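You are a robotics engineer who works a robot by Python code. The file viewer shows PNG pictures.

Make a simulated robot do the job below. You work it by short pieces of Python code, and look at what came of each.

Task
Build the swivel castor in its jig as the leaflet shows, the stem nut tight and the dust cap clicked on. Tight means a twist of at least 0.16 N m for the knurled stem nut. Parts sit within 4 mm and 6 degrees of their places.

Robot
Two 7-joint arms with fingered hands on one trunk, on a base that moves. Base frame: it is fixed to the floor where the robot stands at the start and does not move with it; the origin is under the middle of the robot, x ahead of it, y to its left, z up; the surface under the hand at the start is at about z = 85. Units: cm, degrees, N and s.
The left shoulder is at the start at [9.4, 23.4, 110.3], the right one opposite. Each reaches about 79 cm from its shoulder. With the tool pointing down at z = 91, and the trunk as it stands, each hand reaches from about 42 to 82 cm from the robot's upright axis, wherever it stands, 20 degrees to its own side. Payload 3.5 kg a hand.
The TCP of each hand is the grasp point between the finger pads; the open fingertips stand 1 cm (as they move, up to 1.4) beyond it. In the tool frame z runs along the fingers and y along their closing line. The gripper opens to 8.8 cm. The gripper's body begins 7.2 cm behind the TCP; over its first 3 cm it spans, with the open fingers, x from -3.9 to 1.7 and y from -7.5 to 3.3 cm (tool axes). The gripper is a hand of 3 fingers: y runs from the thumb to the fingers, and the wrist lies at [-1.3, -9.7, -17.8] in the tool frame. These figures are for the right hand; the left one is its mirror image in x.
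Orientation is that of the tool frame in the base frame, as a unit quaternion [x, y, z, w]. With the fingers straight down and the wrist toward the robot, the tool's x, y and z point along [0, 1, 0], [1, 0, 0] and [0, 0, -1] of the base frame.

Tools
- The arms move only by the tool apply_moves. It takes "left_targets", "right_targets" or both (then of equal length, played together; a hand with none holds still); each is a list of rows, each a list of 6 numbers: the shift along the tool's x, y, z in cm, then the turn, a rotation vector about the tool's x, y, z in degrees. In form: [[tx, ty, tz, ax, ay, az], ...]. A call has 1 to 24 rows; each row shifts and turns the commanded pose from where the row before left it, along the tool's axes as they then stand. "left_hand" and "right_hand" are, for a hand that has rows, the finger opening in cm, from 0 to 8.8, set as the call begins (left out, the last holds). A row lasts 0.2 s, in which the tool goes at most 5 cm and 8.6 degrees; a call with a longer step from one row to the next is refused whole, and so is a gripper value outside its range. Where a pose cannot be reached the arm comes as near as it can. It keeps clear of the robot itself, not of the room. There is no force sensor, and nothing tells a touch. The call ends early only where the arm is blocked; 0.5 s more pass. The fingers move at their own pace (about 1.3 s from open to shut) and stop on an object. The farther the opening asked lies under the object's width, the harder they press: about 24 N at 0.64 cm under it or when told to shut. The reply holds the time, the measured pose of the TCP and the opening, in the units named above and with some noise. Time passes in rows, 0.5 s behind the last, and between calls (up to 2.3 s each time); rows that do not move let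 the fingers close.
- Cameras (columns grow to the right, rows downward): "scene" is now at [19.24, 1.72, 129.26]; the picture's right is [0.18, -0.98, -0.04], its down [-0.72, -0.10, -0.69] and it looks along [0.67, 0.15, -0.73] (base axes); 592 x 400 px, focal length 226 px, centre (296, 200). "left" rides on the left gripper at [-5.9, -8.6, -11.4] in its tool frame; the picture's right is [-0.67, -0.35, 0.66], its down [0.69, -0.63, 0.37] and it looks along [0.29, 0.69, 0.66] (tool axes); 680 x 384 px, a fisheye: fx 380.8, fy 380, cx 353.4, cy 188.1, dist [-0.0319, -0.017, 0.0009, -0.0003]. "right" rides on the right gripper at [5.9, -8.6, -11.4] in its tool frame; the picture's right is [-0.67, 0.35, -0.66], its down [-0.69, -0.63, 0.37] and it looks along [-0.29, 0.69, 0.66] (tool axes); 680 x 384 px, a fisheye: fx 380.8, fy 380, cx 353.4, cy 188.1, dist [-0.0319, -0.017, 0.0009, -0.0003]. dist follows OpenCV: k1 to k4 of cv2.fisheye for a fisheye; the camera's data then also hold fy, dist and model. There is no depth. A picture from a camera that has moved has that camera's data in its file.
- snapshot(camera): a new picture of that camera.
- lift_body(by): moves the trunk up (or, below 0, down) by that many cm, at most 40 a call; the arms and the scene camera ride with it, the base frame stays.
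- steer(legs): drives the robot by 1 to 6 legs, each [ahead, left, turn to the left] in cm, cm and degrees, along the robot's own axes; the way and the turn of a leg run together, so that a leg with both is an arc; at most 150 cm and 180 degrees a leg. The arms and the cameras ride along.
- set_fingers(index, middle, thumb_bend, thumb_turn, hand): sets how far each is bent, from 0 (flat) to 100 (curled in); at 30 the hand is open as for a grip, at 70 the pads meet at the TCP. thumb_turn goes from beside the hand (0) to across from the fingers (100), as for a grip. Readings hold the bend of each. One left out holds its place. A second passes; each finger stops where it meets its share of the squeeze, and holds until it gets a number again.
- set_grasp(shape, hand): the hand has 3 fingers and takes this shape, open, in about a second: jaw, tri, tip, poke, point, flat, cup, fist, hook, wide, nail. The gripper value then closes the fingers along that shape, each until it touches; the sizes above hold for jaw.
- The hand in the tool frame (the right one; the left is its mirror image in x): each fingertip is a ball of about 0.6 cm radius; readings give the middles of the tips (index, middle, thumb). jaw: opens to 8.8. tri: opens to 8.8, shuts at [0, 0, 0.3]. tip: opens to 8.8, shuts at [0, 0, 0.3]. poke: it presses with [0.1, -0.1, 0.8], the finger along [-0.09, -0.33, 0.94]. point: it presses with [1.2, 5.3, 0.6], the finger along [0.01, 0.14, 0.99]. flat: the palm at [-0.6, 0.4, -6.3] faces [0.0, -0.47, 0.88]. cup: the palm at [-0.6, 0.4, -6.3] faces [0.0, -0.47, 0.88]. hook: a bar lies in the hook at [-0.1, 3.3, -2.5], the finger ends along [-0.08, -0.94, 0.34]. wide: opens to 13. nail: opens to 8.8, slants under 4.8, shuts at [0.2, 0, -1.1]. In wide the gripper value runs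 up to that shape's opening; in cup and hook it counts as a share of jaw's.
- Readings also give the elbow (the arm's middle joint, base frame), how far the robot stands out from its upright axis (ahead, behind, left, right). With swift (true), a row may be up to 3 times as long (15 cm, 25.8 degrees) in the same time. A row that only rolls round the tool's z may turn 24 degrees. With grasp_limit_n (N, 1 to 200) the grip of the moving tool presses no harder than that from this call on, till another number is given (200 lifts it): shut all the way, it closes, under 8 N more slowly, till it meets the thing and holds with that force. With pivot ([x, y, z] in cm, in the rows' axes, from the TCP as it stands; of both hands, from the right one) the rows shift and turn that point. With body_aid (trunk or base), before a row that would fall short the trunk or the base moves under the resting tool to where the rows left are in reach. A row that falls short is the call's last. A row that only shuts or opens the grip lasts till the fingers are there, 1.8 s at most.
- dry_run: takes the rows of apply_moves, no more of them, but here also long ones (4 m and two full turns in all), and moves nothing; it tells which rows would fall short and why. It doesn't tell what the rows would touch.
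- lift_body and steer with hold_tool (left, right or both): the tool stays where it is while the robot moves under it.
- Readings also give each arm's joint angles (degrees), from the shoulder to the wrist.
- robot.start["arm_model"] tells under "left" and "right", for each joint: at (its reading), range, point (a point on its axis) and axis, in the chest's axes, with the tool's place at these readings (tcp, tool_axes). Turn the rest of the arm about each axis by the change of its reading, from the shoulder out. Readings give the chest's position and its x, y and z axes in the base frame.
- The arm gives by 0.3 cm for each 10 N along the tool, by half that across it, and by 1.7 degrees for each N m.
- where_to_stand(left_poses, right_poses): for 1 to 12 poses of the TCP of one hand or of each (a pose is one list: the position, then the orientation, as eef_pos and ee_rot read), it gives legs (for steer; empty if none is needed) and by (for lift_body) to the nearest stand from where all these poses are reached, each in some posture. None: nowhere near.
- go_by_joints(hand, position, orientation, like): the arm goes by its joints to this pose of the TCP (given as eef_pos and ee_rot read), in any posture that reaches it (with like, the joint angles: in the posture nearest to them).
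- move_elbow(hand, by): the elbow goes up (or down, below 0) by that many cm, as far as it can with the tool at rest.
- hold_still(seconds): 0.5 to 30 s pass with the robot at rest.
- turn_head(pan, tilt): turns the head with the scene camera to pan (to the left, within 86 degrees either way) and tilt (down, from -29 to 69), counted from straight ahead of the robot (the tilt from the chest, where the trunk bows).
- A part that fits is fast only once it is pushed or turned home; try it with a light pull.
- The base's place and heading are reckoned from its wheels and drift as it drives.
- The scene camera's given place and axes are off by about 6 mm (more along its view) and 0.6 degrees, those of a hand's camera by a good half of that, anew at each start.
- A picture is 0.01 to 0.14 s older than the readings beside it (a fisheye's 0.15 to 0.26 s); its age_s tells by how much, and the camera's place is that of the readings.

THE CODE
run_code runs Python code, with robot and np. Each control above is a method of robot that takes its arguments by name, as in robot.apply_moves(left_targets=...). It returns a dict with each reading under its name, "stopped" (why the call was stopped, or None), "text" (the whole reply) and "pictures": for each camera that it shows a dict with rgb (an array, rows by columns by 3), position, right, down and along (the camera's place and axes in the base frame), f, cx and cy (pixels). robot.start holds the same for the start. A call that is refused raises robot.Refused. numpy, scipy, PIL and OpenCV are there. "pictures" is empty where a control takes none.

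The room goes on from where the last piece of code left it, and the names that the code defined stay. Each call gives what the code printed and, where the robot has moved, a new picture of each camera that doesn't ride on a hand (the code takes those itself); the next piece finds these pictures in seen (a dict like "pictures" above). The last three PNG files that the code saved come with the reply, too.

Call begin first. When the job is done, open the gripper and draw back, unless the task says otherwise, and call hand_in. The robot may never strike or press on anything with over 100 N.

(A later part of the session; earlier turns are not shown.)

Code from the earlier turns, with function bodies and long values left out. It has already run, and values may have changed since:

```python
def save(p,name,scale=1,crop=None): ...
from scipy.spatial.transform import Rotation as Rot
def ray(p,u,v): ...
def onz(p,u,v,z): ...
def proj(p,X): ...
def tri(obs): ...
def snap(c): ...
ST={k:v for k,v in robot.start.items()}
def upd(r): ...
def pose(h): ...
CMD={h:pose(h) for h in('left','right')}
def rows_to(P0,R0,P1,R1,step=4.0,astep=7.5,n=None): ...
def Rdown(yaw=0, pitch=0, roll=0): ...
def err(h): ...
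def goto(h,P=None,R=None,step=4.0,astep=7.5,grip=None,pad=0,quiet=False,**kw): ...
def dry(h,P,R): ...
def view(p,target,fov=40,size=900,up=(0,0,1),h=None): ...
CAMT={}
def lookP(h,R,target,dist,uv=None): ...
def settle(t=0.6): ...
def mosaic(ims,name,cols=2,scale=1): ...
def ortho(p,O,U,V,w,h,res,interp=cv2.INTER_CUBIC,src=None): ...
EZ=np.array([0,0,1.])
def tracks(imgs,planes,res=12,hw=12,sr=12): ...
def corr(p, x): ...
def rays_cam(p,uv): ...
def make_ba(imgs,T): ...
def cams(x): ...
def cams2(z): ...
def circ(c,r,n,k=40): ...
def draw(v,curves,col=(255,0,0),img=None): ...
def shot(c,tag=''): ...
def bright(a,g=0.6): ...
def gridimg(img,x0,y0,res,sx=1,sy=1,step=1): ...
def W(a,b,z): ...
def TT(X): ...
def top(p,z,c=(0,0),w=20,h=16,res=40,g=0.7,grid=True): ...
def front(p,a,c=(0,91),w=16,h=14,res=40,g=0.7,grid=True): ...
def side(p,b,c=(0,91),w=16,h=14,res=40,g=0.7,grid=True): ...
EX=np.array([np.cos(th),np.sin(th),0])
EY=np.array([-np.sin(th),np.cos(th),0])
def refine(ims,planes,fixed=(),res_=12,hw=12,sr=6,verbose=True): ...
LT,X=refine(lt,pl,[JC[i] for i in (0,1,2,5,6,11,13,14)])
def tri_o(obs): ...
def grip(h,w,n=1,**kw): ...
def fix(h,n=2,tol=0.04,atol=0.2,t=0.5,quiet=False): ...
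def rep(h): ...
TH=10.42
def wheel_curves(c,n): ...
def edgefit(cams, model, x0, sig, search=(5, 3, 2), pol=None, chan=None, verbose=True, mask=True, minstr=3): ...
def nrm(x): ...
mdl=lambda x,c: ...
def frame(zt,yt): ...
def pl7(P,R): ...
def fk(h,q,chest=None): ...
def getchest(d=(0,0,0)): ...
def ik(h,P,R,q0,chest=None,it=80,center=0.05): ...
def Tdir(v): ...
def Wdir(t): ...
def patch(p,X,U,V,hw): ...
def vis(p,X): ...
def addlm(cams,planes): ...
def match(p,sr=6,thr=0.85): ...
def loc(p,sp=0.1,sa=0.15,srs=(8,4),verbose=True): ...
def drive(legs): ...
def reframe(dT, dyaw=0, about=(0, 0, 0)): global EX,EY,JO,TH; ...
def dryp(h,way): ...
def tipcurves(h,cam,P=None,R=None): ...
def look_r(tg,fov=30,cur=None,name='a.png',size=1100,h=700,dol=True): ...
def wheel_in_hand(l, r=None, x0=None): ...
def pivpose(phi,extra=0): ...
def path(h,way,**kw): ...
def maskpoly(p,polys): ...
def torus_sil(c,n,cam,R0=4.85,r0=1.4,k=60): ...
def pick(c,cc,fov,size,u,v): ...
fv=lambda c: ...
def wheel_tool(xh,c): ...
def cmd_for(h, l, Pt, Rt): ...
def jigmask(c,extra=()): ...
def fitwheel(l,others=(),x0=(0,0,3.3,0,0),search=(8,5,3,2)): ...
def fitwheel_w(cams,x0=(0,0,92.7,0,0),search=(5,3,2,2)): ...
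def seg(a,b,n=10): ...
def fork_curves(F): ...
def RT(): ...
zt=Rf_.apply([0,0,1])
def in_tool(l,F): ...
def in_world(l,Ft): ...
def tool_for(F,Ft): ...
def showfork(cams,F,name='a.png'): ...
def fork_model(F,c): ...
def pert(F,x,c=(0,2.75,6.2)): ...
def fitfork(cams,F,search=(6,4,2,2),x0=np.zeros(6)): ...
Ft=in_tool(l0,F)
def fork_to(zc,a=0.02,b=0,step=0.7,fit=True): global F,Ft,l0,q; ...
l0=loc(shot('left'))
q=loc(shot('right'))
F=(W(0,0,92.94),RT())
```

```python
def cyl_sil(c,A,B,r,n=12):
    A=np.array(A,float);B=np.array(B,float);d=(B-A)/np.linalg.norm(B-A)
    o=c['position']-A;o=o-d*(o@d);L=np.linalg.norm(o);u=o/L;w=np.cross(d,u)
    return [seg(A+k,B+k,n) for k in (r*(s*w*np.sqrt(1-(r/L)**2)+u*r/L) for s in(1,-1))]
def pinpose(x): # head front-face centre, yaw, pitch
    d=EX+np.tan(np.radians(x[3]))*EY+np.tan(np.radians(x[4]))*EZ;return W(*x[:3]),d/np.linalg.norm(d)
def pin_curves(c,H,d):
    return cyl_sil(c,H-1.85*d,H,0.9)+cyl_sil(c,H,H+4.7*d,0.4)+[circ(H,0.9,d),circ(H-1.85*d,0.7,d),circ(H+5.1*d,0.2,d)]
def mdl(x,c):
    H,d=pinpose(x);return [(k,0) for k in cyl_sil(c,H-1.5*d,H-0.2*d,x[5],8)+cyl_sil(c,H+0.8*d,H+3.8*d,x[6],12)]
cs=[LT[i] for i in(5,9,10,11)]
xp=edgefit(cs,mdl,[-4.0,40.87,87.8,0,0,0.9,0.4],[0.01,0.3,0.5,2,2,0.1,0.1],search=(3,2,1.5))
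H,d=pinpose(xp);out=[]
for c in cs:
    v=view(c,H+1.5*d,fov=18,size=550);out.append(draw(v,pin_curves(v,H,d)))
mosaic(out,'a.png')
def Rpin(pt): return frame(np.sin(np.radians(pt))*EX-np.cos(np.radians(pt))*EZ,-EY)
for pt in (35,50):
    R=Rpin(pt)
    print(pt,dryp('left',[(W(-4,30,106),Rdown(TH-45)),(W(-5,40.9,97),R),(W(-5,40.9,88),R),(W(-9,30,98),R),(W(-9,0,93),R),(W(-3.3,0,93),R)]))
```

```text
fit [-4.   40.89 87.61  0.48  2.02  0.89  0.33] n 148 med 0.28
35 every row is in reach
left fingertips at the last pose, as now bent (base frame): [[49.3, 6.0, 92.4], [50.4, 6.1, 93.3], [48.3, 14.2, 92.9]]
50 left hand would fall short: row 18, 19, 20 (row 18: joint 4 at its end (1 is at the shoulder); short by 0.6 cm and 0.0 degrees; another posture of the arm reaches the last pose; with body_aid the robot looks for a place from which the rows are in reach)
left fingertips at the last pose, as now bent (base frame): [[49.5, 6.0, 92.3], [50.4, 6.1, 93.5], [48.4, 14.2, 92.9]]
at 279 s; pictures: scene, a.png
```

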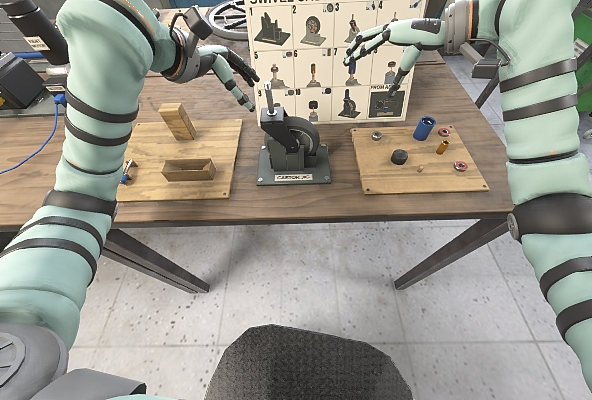

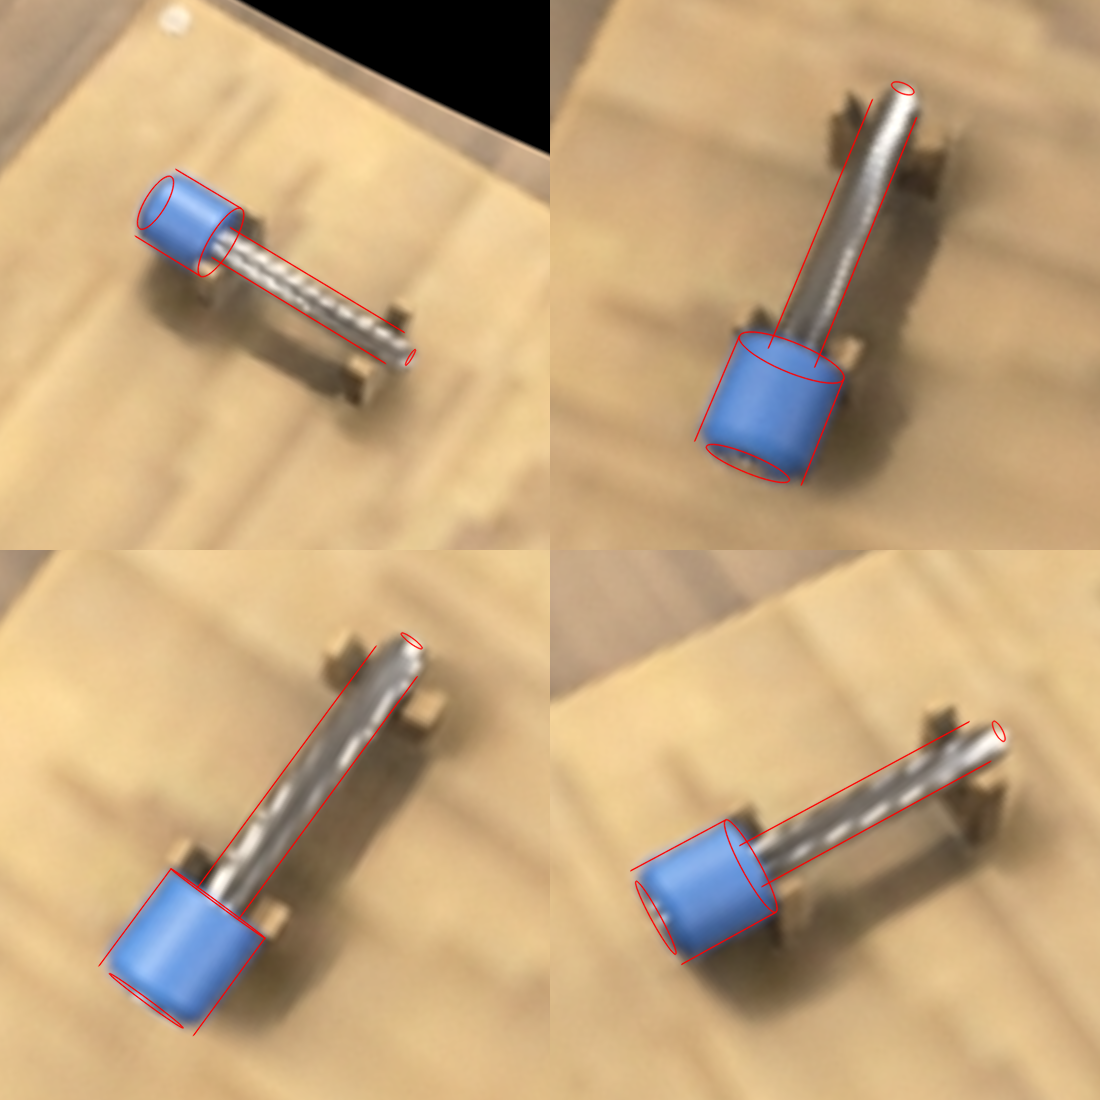

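```python
Rp=Rpin(35);zp=Rp.apply([0,0,1]);Pp=W(-4.85,40.88,87.6)-0.25*zp
goto('left',W(0,16,108),step=3);goto('left',W(-4,30,106),Rdown(TH-45),step=3)
upd(robot.set_grasp(shape='tip',hand='left'))
goto('left',W(-7,40.9,97),Rp,grip=4,step=3);goto('left',Pp-3.5*zp,step=2);settle();rep('left')
l0=loc(shot('left'));print(ST['left_joint angles'])
H=W(-4,40.88,87.62);d=EX
v=view(l0,H,fov=40,size=900);v['rgb']=bright(v['rgb'],0.8);save(draw(v,pin_curves(v,H,d)),'a.png')
```

```text
left at [ 49.21  26.33 108.18] err [-0.08  0.03  0.18] [ 0.24 -0.13  0.  ] w 7.06
left at [ 42.84  39.43 106.3 ] err [-0.01  0.07  0.3 ] [-0.31  0.1  -0.3 ] w 7.06
left at [37.98 49.63 97.05] err [0.04 0.09 0.05] [-0.16 -0.07 -0.28] w 3.94
left at [38.09 49.55 90.63] err [ 0.15  0.03 -0.04] [-0.21  0.15 -0.16] w 3.95
left T [-6.85 40.88 90.67] err [ 0.15  0.   -0.  ] [-0.07  0.17 -0.13] w 3.95 [[-0.05, 2.61, 0.29], [0.81, -0.27, -3.99], [-0.05, -2.56, 0.14]]
loc n 23 med 0.14 dTCP [ 0.1  -0.02 -0.07] drot [-0.04 -0.05 -0.  ]
[14.5, 42.7, 49.2, 104.5, 132.8, -134.1, -43.7]
at 287 s; pictures: scene, a.png
```

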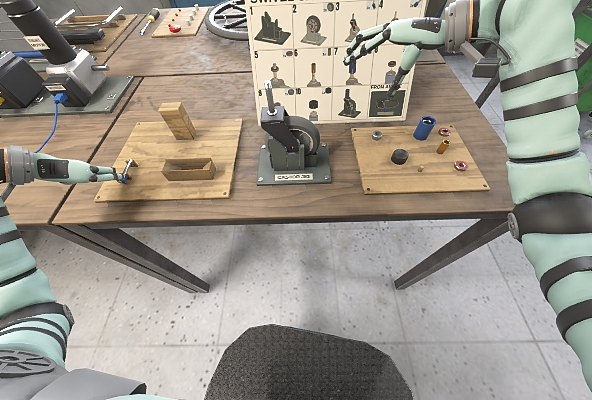

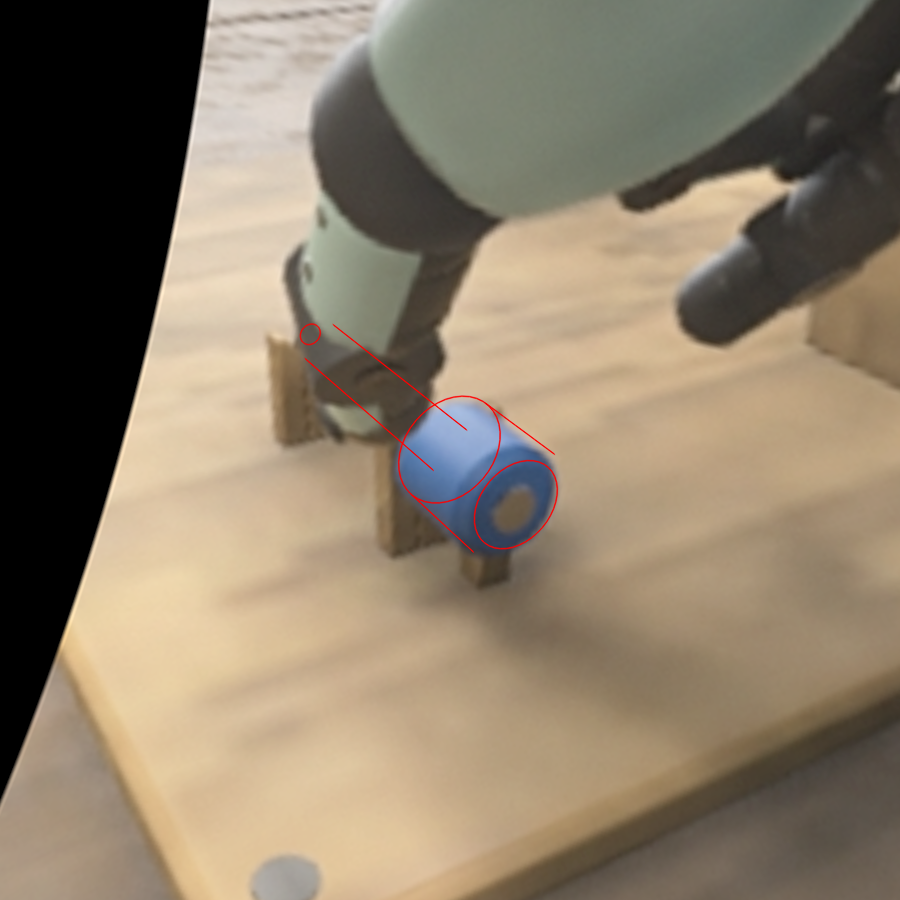

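```python
def servo(h,Pt,Rt,l,n=2,step=0.8,tol=0.07,**kw):
    for i in range(n):
        P,R=cmd_for(h,l,Pt,Rt);goto(h,P,R,step=step,quiet=True,**kw);kw.pop('grip',None);settle()
        l=loc(shot(h),verbose=False);e=Tdir(l['tcp'][0]-Pt);ea=Tdir(np.degrees((l['tcp'][1]*Rt.inv()).as_rotvec()))
        print(h,'true',TT(l['tcp'][0]),'err',e,ea)
        if np.abs(e).max()<tol: break
    return l
Pp=W(-4.85,40.88,87.55)-0.25*zp;H=W(-4,40.88,87.55)
l0=servo('left',Pp-0.8*zp,Rp,l0,1,grip=3.2)
l0=servo('left',Pp,Rp,l0,2,step=0.4);rep('left')
v=view(l0,H,fov=35,size=750);v['rgb']=bright(v['rgb'],0.8);im0=draw(v,tipcurves('left',v,*l0['tcp']),(0,255,0),draw(v,pin_curves(v,H,d)))
grip('left',0,grasp_limit_n=7);settle();rep('left')
l1=loc(shot('left'))
v=view(l1,H,fov=35,size=750);v['rgb']=bright(v['rgb'],0.8);im1=draw(v,tipcurves('left',v,*l1['tcp']),(0,255,0),draw(v,pin_curves(v,H,d)))
mosaic([im0,im1],'a.png')
```

```text
left true [-5.74 40.87 88.7 ] err [-0.29 -0.01  0.29] [ 0.11  0.09 -0.14]
left true [-4.93 40.87 87.78] err [ 0.06 -0.01  0.02] [-0.06 -0.2   0.17]
left T [-4.95 40.88 87.65] err [-0.   -0.03  0.11] [-0.21  0.04 -0.07] w 3.21 [[-0.1, 2.11, 0.29], [0.81, -0.27, -3.99], [0.02, -2.35, 0.23]]
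left T [-4.95 40.89 87.65] err [-0.   -0.02  0.11] [-0.21  0.04 -0.07] w 1.55 [[0.05, 1.34, 0.33], [0.72, -0.28, -4.79], [-0.03, -1.28, 0.23]]
loc n 37 med 0.1 dTCP [ 0.02 -0.    0.13] drot [ 0.13 -0.01 -0.03]
at 293 s; pictures: scene, a.png
```

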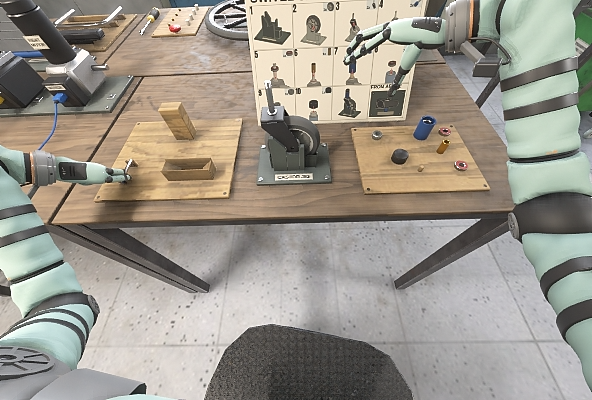

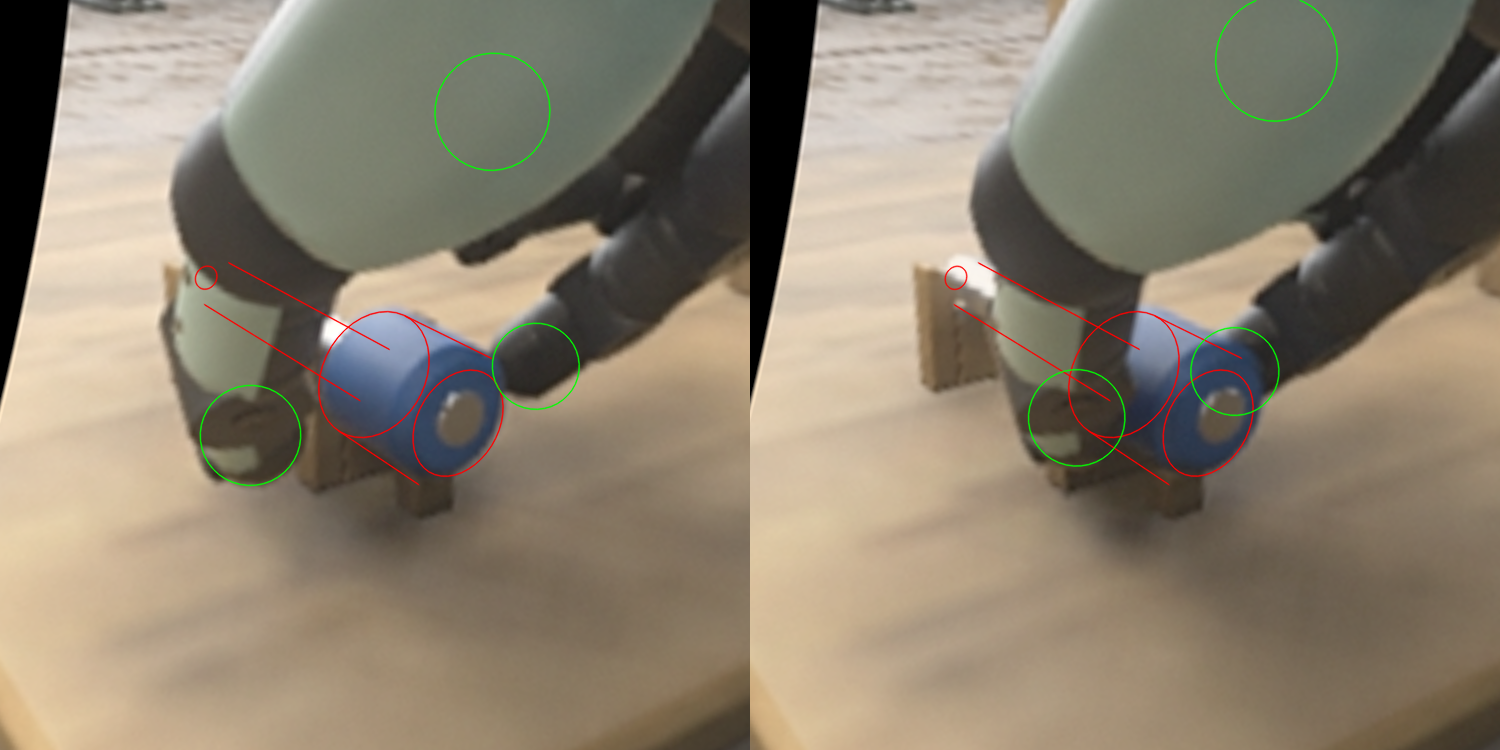

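```python
P,R=l1['tcp'];Ht=R.inv().apply(H-0.12*EY+0.03*EZ-P);dt=R.inv().apply(d)
def pin_w(l): P,R=l['tcp'];return P+R.apply(Ht),R.apply(dt)
def showpin(cams,H,d,name='a.png',rad=4.5):
    out=[]
    for c in cams:
        tg=H+1.5*d
        v=view(c,tg,fov=2*np.degrees(np.arctan(rad/np.linalg.norm(tg-c['position']))),size=750);v['rgb']=bright(v['rgb'],0.75)
        out.append(draw(v,pin_curves(v,H,d)+[circ(W(-2.23,0,92.94),0.45,EX)]))
    mosaic(out,name)
grip('left',0,grasp_limit_n=10)
goto('left',CMD['left'][0]+[0,0,1.5],step=0.4);settle();rep('left')
l1=loc(shot('left'));showpin([l1],*pin_w(l1),'b.png')
goto('left',CMD['left'][0]+[0,0,4],step=0.8);settle();rep('left')
l1=loc(shot('left'));showpin([l1],*pin_w(l1))
```

```text
left at [39.97 50.   89.17] err [0.01 0.08 0.13] [-0.22  0.   -0.07] w 1.32
left T [-4.91 41.   89.17] err [0.04 0.09 0.13] [-0.21  0.04 -0.07] w 1.32 [[0.05, 1.34, 0.33], [0.69, -0.18, -4.96], [0.01, -1.2, 0.34]]
loc n 38 med 0.11 dTCP [ 0.06 -0.    0.07] drot [ 0.03 -0.04  0.03]
left at [40.   50.05 93.18] err [0.04 0.13 0.14] [-0.22  0.   -0.07] w 1.32
left T [-4.87 41.03 93.17] err [0.08 0.12 0.13] [-0.21  0.04 -0.07] w 1.32 [[0.05, 1.34, 0.33], [0.69, -0.18, -4.96], [0.01, -1.2, 0.34]]
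loc n 44 med 0.15 dTCP [ 0.12 -0.03 -0.06] drot [ 0.02  0.03 -0.01]
at 297 s; pictures: scene, b.png, a.png
```

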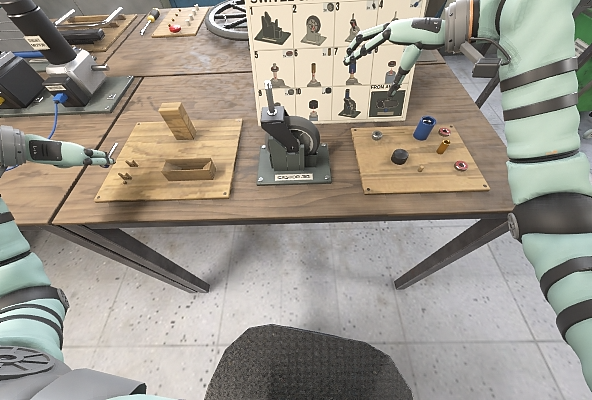

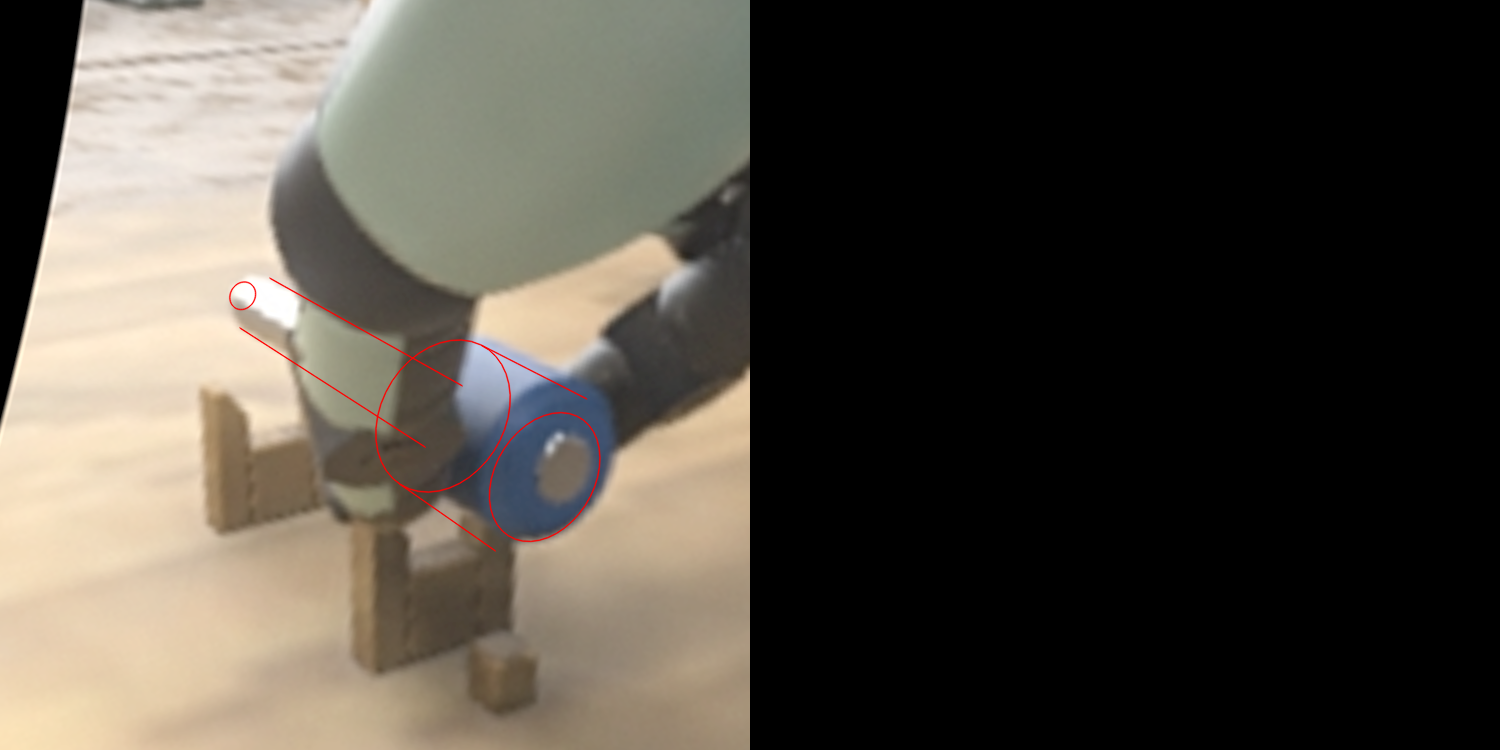

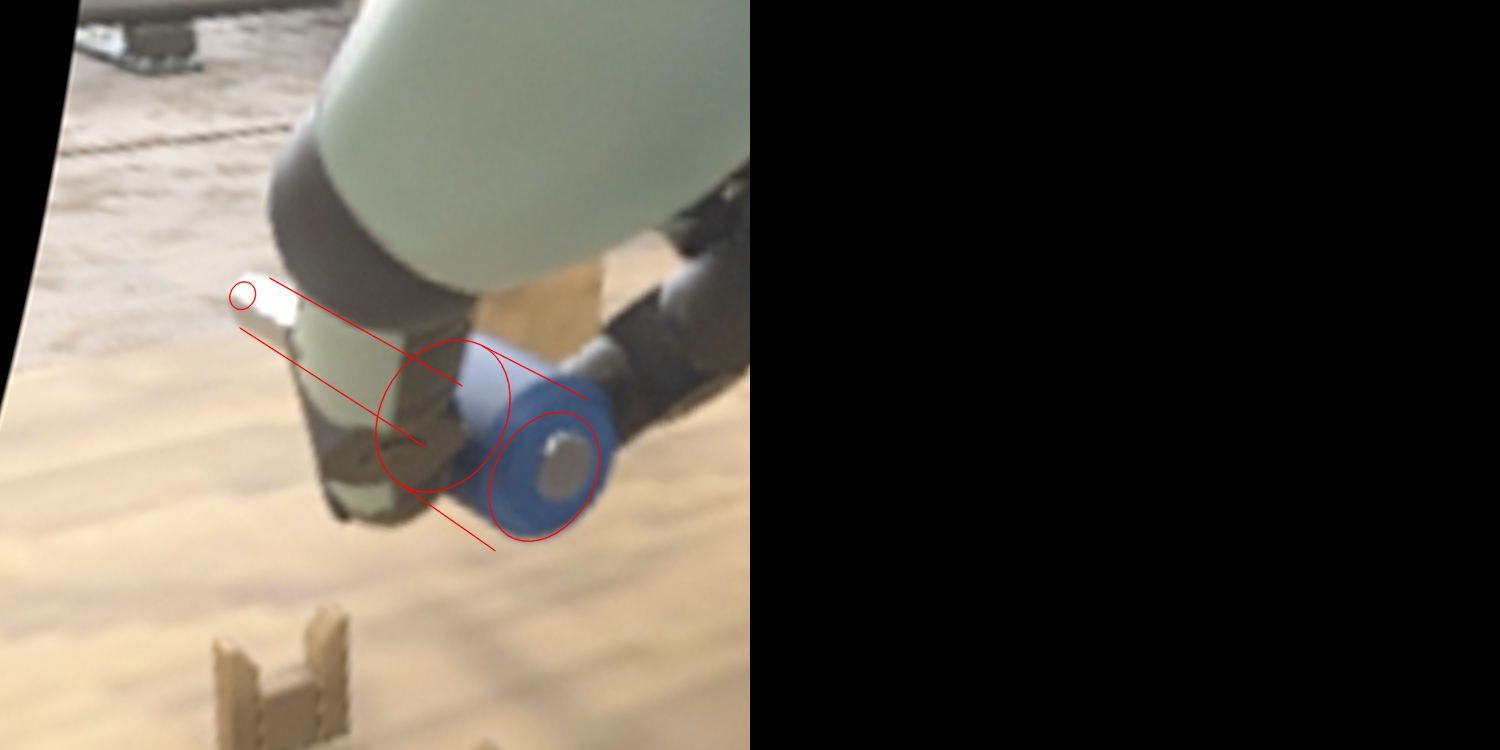

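```python
for y,pt,dd in((60,25,27),(50,25,27),(70,10,27),(75,30,26)):
    R=Rdown(y,pt);P=lookP('right',R,W(-5,0,93),dd,(190,200));print(TT(P),TT(P+R.apply(CAMT['right']['position'])),TT(P+R.apply(ST['right_fingertips'])).round(0).tolist(),dry('right',P,R)[:30])
```

```text
[ -6.26 -10.75 102.85] [-18.84 -16.4  109.38] [[-4.0, -7.0, 105.0], [-3.0, -8.0, 105.0], [-9.0, -14.0, 101.0]] every row is in reach
right fi
[ -8.11 -10.37 102.85] [-21.48 -13.75 109.38] [[-5.0, -7.0, 105.0], [-4.0, -8.0, 105.0], [-12.0, -13.0, 101.0]] every row is in reach
right fi
[ -2.94  -8.34 104.84] [-13.28 -14.27 114.38] [[-1.0, -4.0, 106.0], [0.0, -4.0, 105.0], [-5.0, -13.0, 104.0]] every row is in reach
right fi
[ -3.43 -10.69 101.49] [-14.34 -19.88 106.91] [[-2.0, -7.0, 104.0], [-1.0, -7.0, 104.0], [-5.0, -15.0, 99.0]] every row is in reach
right fi
at 297 s; pictures: scene
```

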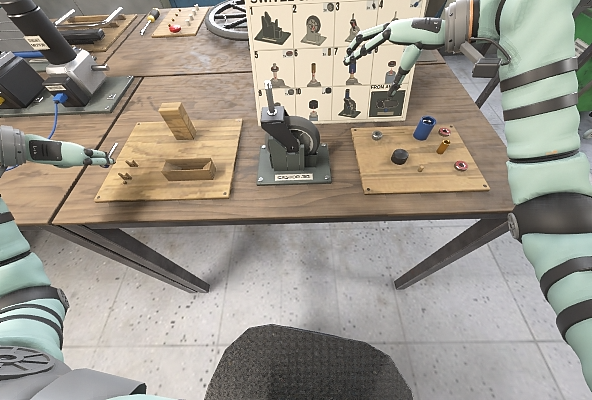

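```python
R=Rdown(65,28);P=lookP('right',R,W(-5,0,93),26,(190,200));goto('right',P,R,step=2)
Pa=W(-10.4,0.15,93.1)
print(dryp('left',[(W(-10.4,40,93.3),Rp),(Pa,Rp)]))
path('left',[(W(-10.4,40,93.3),Rp),(Pa,Rp)],step=1.6);settle();rep('left');print(ST['left_joint angles'])
l1=loc(shot('left'));q=loc(shot('right'));showpin([l1,q],*pin_w(l1),rad=5.5)
```

```text
right at [ 48.89  -0.65 101.96] err [-0.11  0.1   0.16] [-0.07 -0.26 -0.19] w 8.81
every row is in reach
left fingertips at the last pose, as now bent (base frame): [[42.2, 7.6, 93.0], [39.6, 8.7, 97.6], [41.8, 10.1, 93.0]]
left T [-10.2    0.21  93.15] err [0.2  0.06 0.05] [0.   0.17 0.02] w 1.4 [[0.05, 1.34, 0.33], [0.69, -0.18, -4.96], [0.0, -1.18, 0.16]]
[41.2, 19.2, -13.2, 136.5, 82.2, -127.4, 7.8]
loc n 38 med 0.07 dTCP [-0.07  0.08  0.03] drot [0.06 0.   0.07]
loc n 64 med 0.11 dTCP [0.07 0.03 0.01] drot [ 0.02 -0.1  -0.14]
at 306 s; pictures: scene, a.png
```

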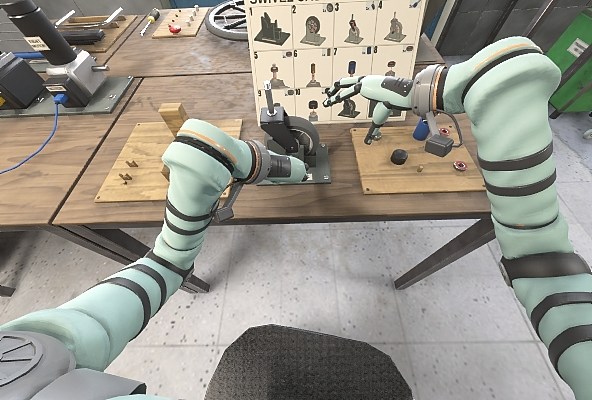

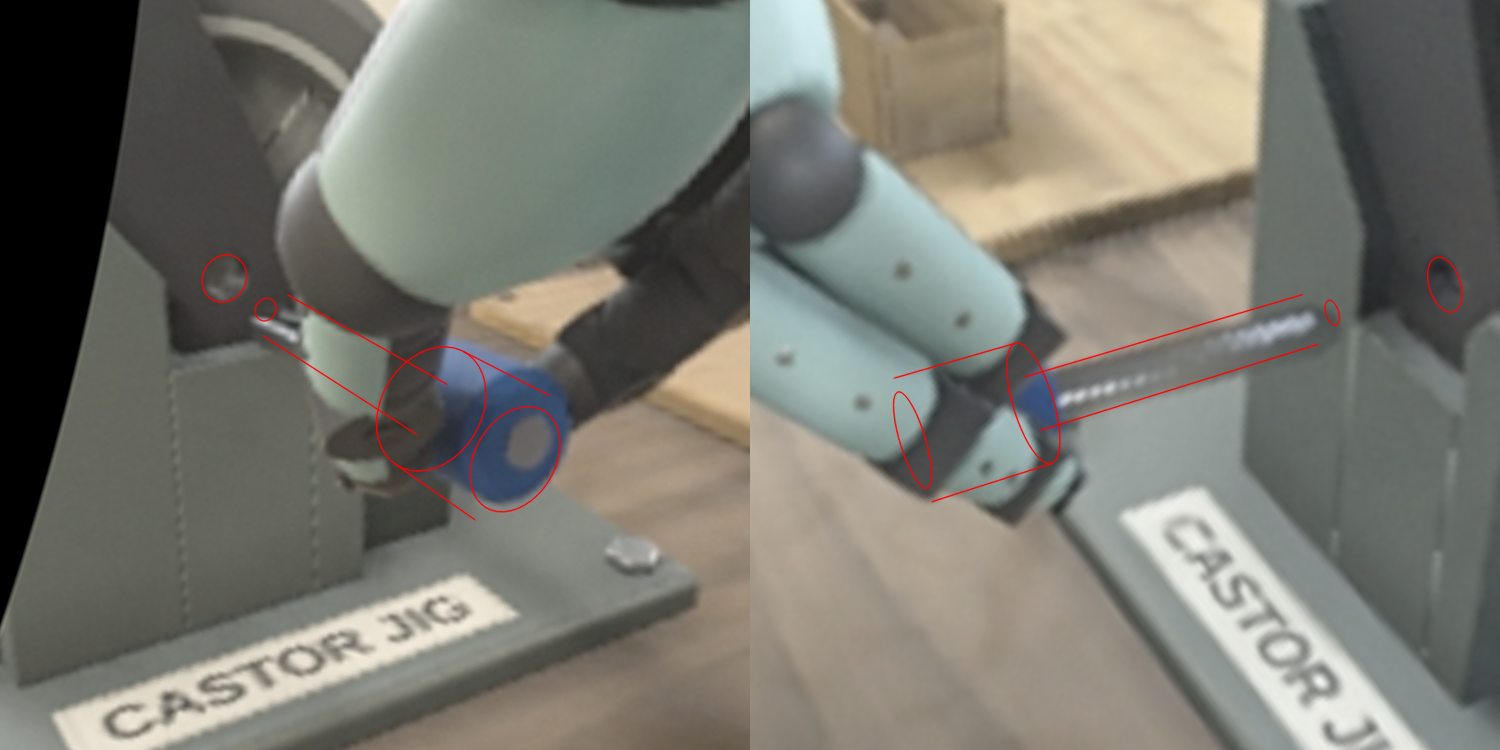

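```python
def stretch(a,lo=1,hi=97):
    l,h=np.percentile(a,[lo,hi]);return np.clip((a.astype(float)-l)*255/(h-l),0,255).astype(np.uint8)
def pin_model(x,c):
    H,d=pinpose(x)
    if c['cam']=='right':
        return [(k,0) for k in cyl_sil(c,H+0.9*d,H+4.3*d,0.4,20)]
    hs=cyl_sil(c,H-1.45*d,H-0.1*d,0.9,10);up=max(hs,key=lambda k:k[0,2]-0.3*k[0]@EY)
    return [(up,0),(circ(H-1.9*d,0.36,d,14),0)]+[(k,0) for k in cyl_sil(c,H+4.0*d,H+4.7*d,0.4,6)]
def pinzoom(cams,H,d,name='a.png'):
    out=[]
    for c in cams:
        tg=H+2.2*d
        v=view(c,tg,fov=2*np.degrees(np.arctan(4.2/np.linalg.norm(tg-c['position']))),size=1400,h=900 if c['cam']=='left' else 650);v['rgb']=stretch(bright(v['rgb'],0.6))
        out.append(draw(v,cyl_sil(c,H-1.5*d,H,0.9)+cyl_sil(c,H,H+4.6*d,0.4)+[circ(H-1.9*d,0.36,d),H+5.05*d,circ(W(-2.23,0,92.94),0.45,EX)]))
    save(np.concatenate(out,0),name)
H,d=pin_w(l1);x0=list(TT(H)+[0,-0.1,0.05])+[0,-2.5];print(x0)
xp=edgefit([l1,q],pin_model,x0,[0.15,0.2,0.2,3,3],search=(3,2,1.5));H,d=pinpose(xp);print('tip',TT(H+5.05*d))
pinzoom([l1,q],H,d)
```

```text
[np.float64(-9.339634127336565), np.float64(0.061545184913707474), np.float64(93.02784823049144), 0, -2.5]
fit [-9.35  0.03 93.09  0.54 -3.34] n 65 med 0.3
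tip [-4.31  0.08 92.79]
at 306 s; pictures: a.png
```

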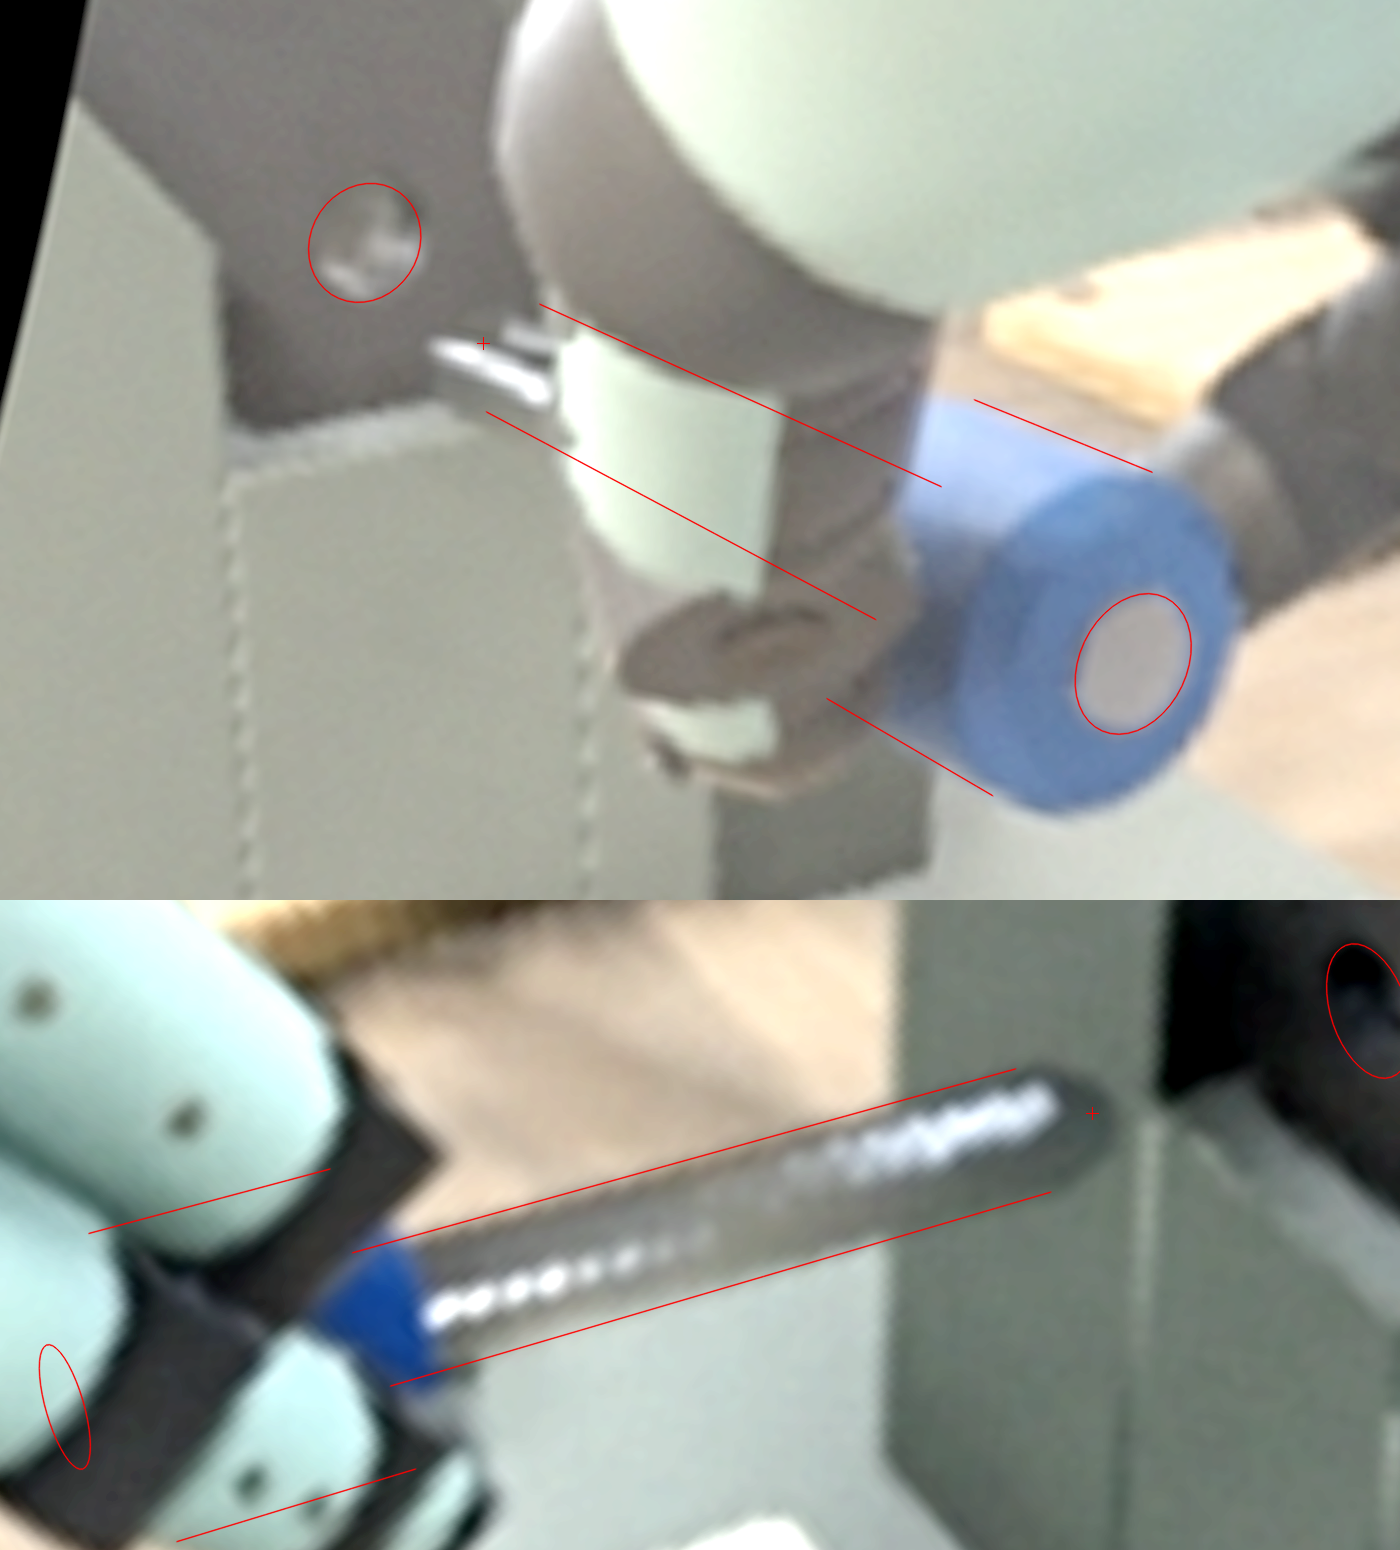

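```python
def align(a,b):
    v=np.cross(a,b);s=np.linalg.norm(v)
    return Rot.from_rotvec(v/s*np.arctan2(s,a@b)) if s>1e-9 else Rot.identity()
def pin_to(atip,b=-0.02,zz=92.93,step=0.4,fit=True,rot=True):
    global l1,q,H,d,Ht,dt
    P,R=l1['tcp'];Ht=R.inv().apply(H-P);dt=R.inv().apply(d)
    Rt=align(d,EX)*R if rot else R
    Pt=W(atip,b,zz)-Rt.apply(Ht+5.1*dt)
    goto('left',*cmd_for('left',l1,Pt,Rt),step=step,astep=1.5,quiet=True);settle();rep('left')
    l1=loc(shot('left'));q=loc(shot('right'));H,d=pin_w(l1)
    x0=list(TT(H))+list(np.degrees(Tdir(d)[1:]));print('pred',np.array(x0),'tip',TT(H+5.1*d))
    if fit:
        xp=edgefit([l1,q],pin_model,x0,[0.1,0.15,0.15,2,2],search=(2,1.5));H,d=pinpose(xp);print('tip',TT(H+5.1*d))
    pinzoom([l1,q],H,d)
pin_to(-2.8)
```

```text
left T [-8.95  0.23 93.08] err [0.01 0.12 0.19] [-0.01 -0.2  -0.07] w 1.4 [[0.05, 1.34, 0.33], [0.69, -0.18, -4.96], [0.0, -1.18, 0.16]]
loc n 40 med 0.08 dTCP [-0.07  0.09  0.06] drot [0.14 0.07 0.01]
loc n 63 med 0.12 dTCP [0.07 0.03 0.01] drot [ 0.01 -0.09 -0.13]
pred [-8.1   0.05 93.11 -0.16  0.31] tip [-3.    0.04 93.14]
fit [-8.52  0.22 93.25 -4.44 -2.16] n 34 med 0.56
tip [-3.44 -0.17 93.05]
at 308 s; pictures: scene, a.png
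```

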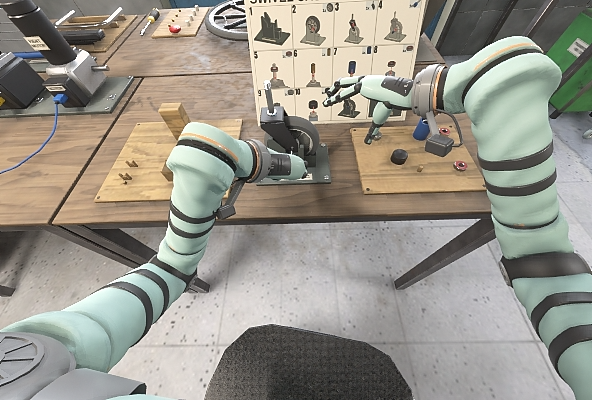

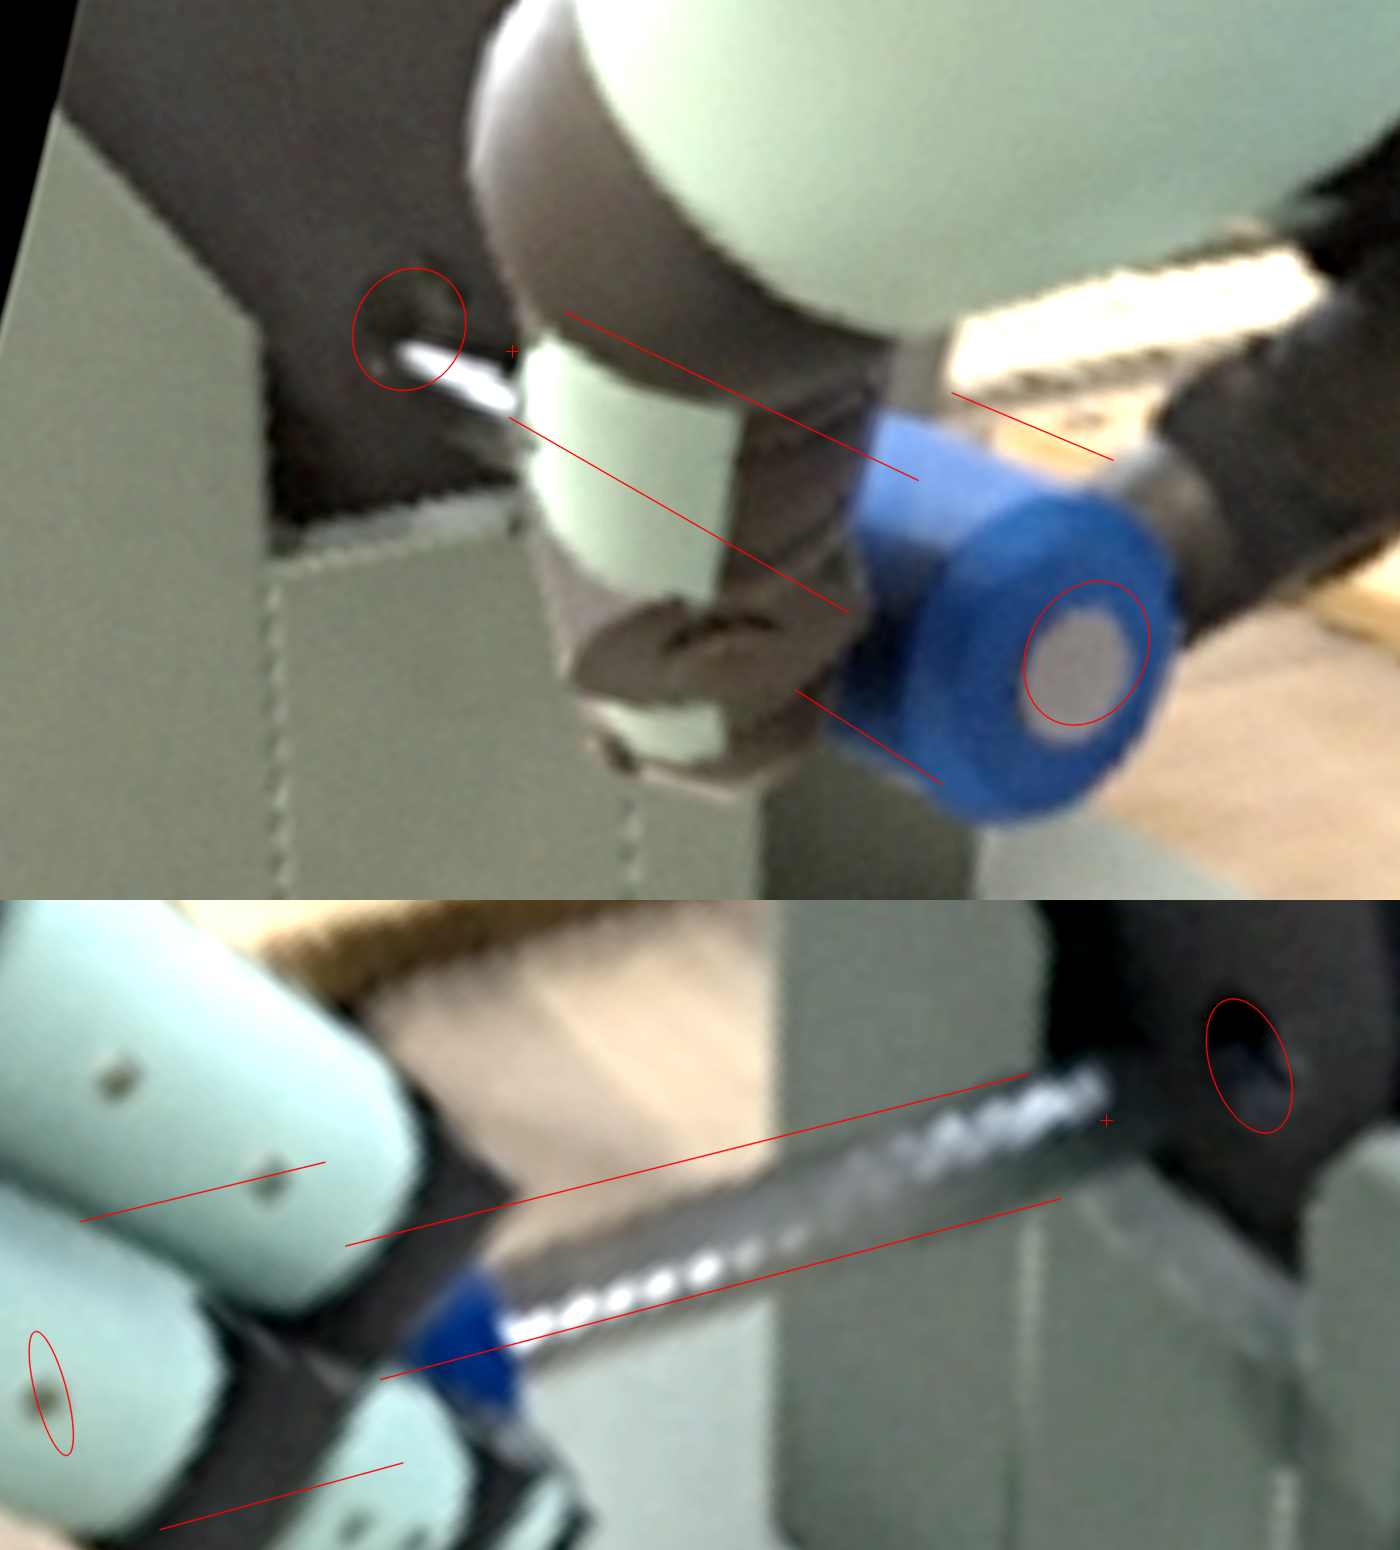

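```python
H,d=pin_w(l1);pinzoom([l1,q],H,d,'b.png')
x0=list(TT(H)+[0,0,-0.05])+[0,-1.2]
xp=edgefit([l1,q],pin_model,x0,[0.05,0.15,0.15,2,2],search=(4,3,2));H,d=pinpose(xp);print('tip',TT(H+5.1*d));pinzoom([l1,q],H,d)
```

```text
fit [-8.1   0.06 92.97 -1.54 -0.14] n 63 med 0.63
tip [-3.01 -0.08 92.96]
at 308 s; pictures: b.png, a.png
```

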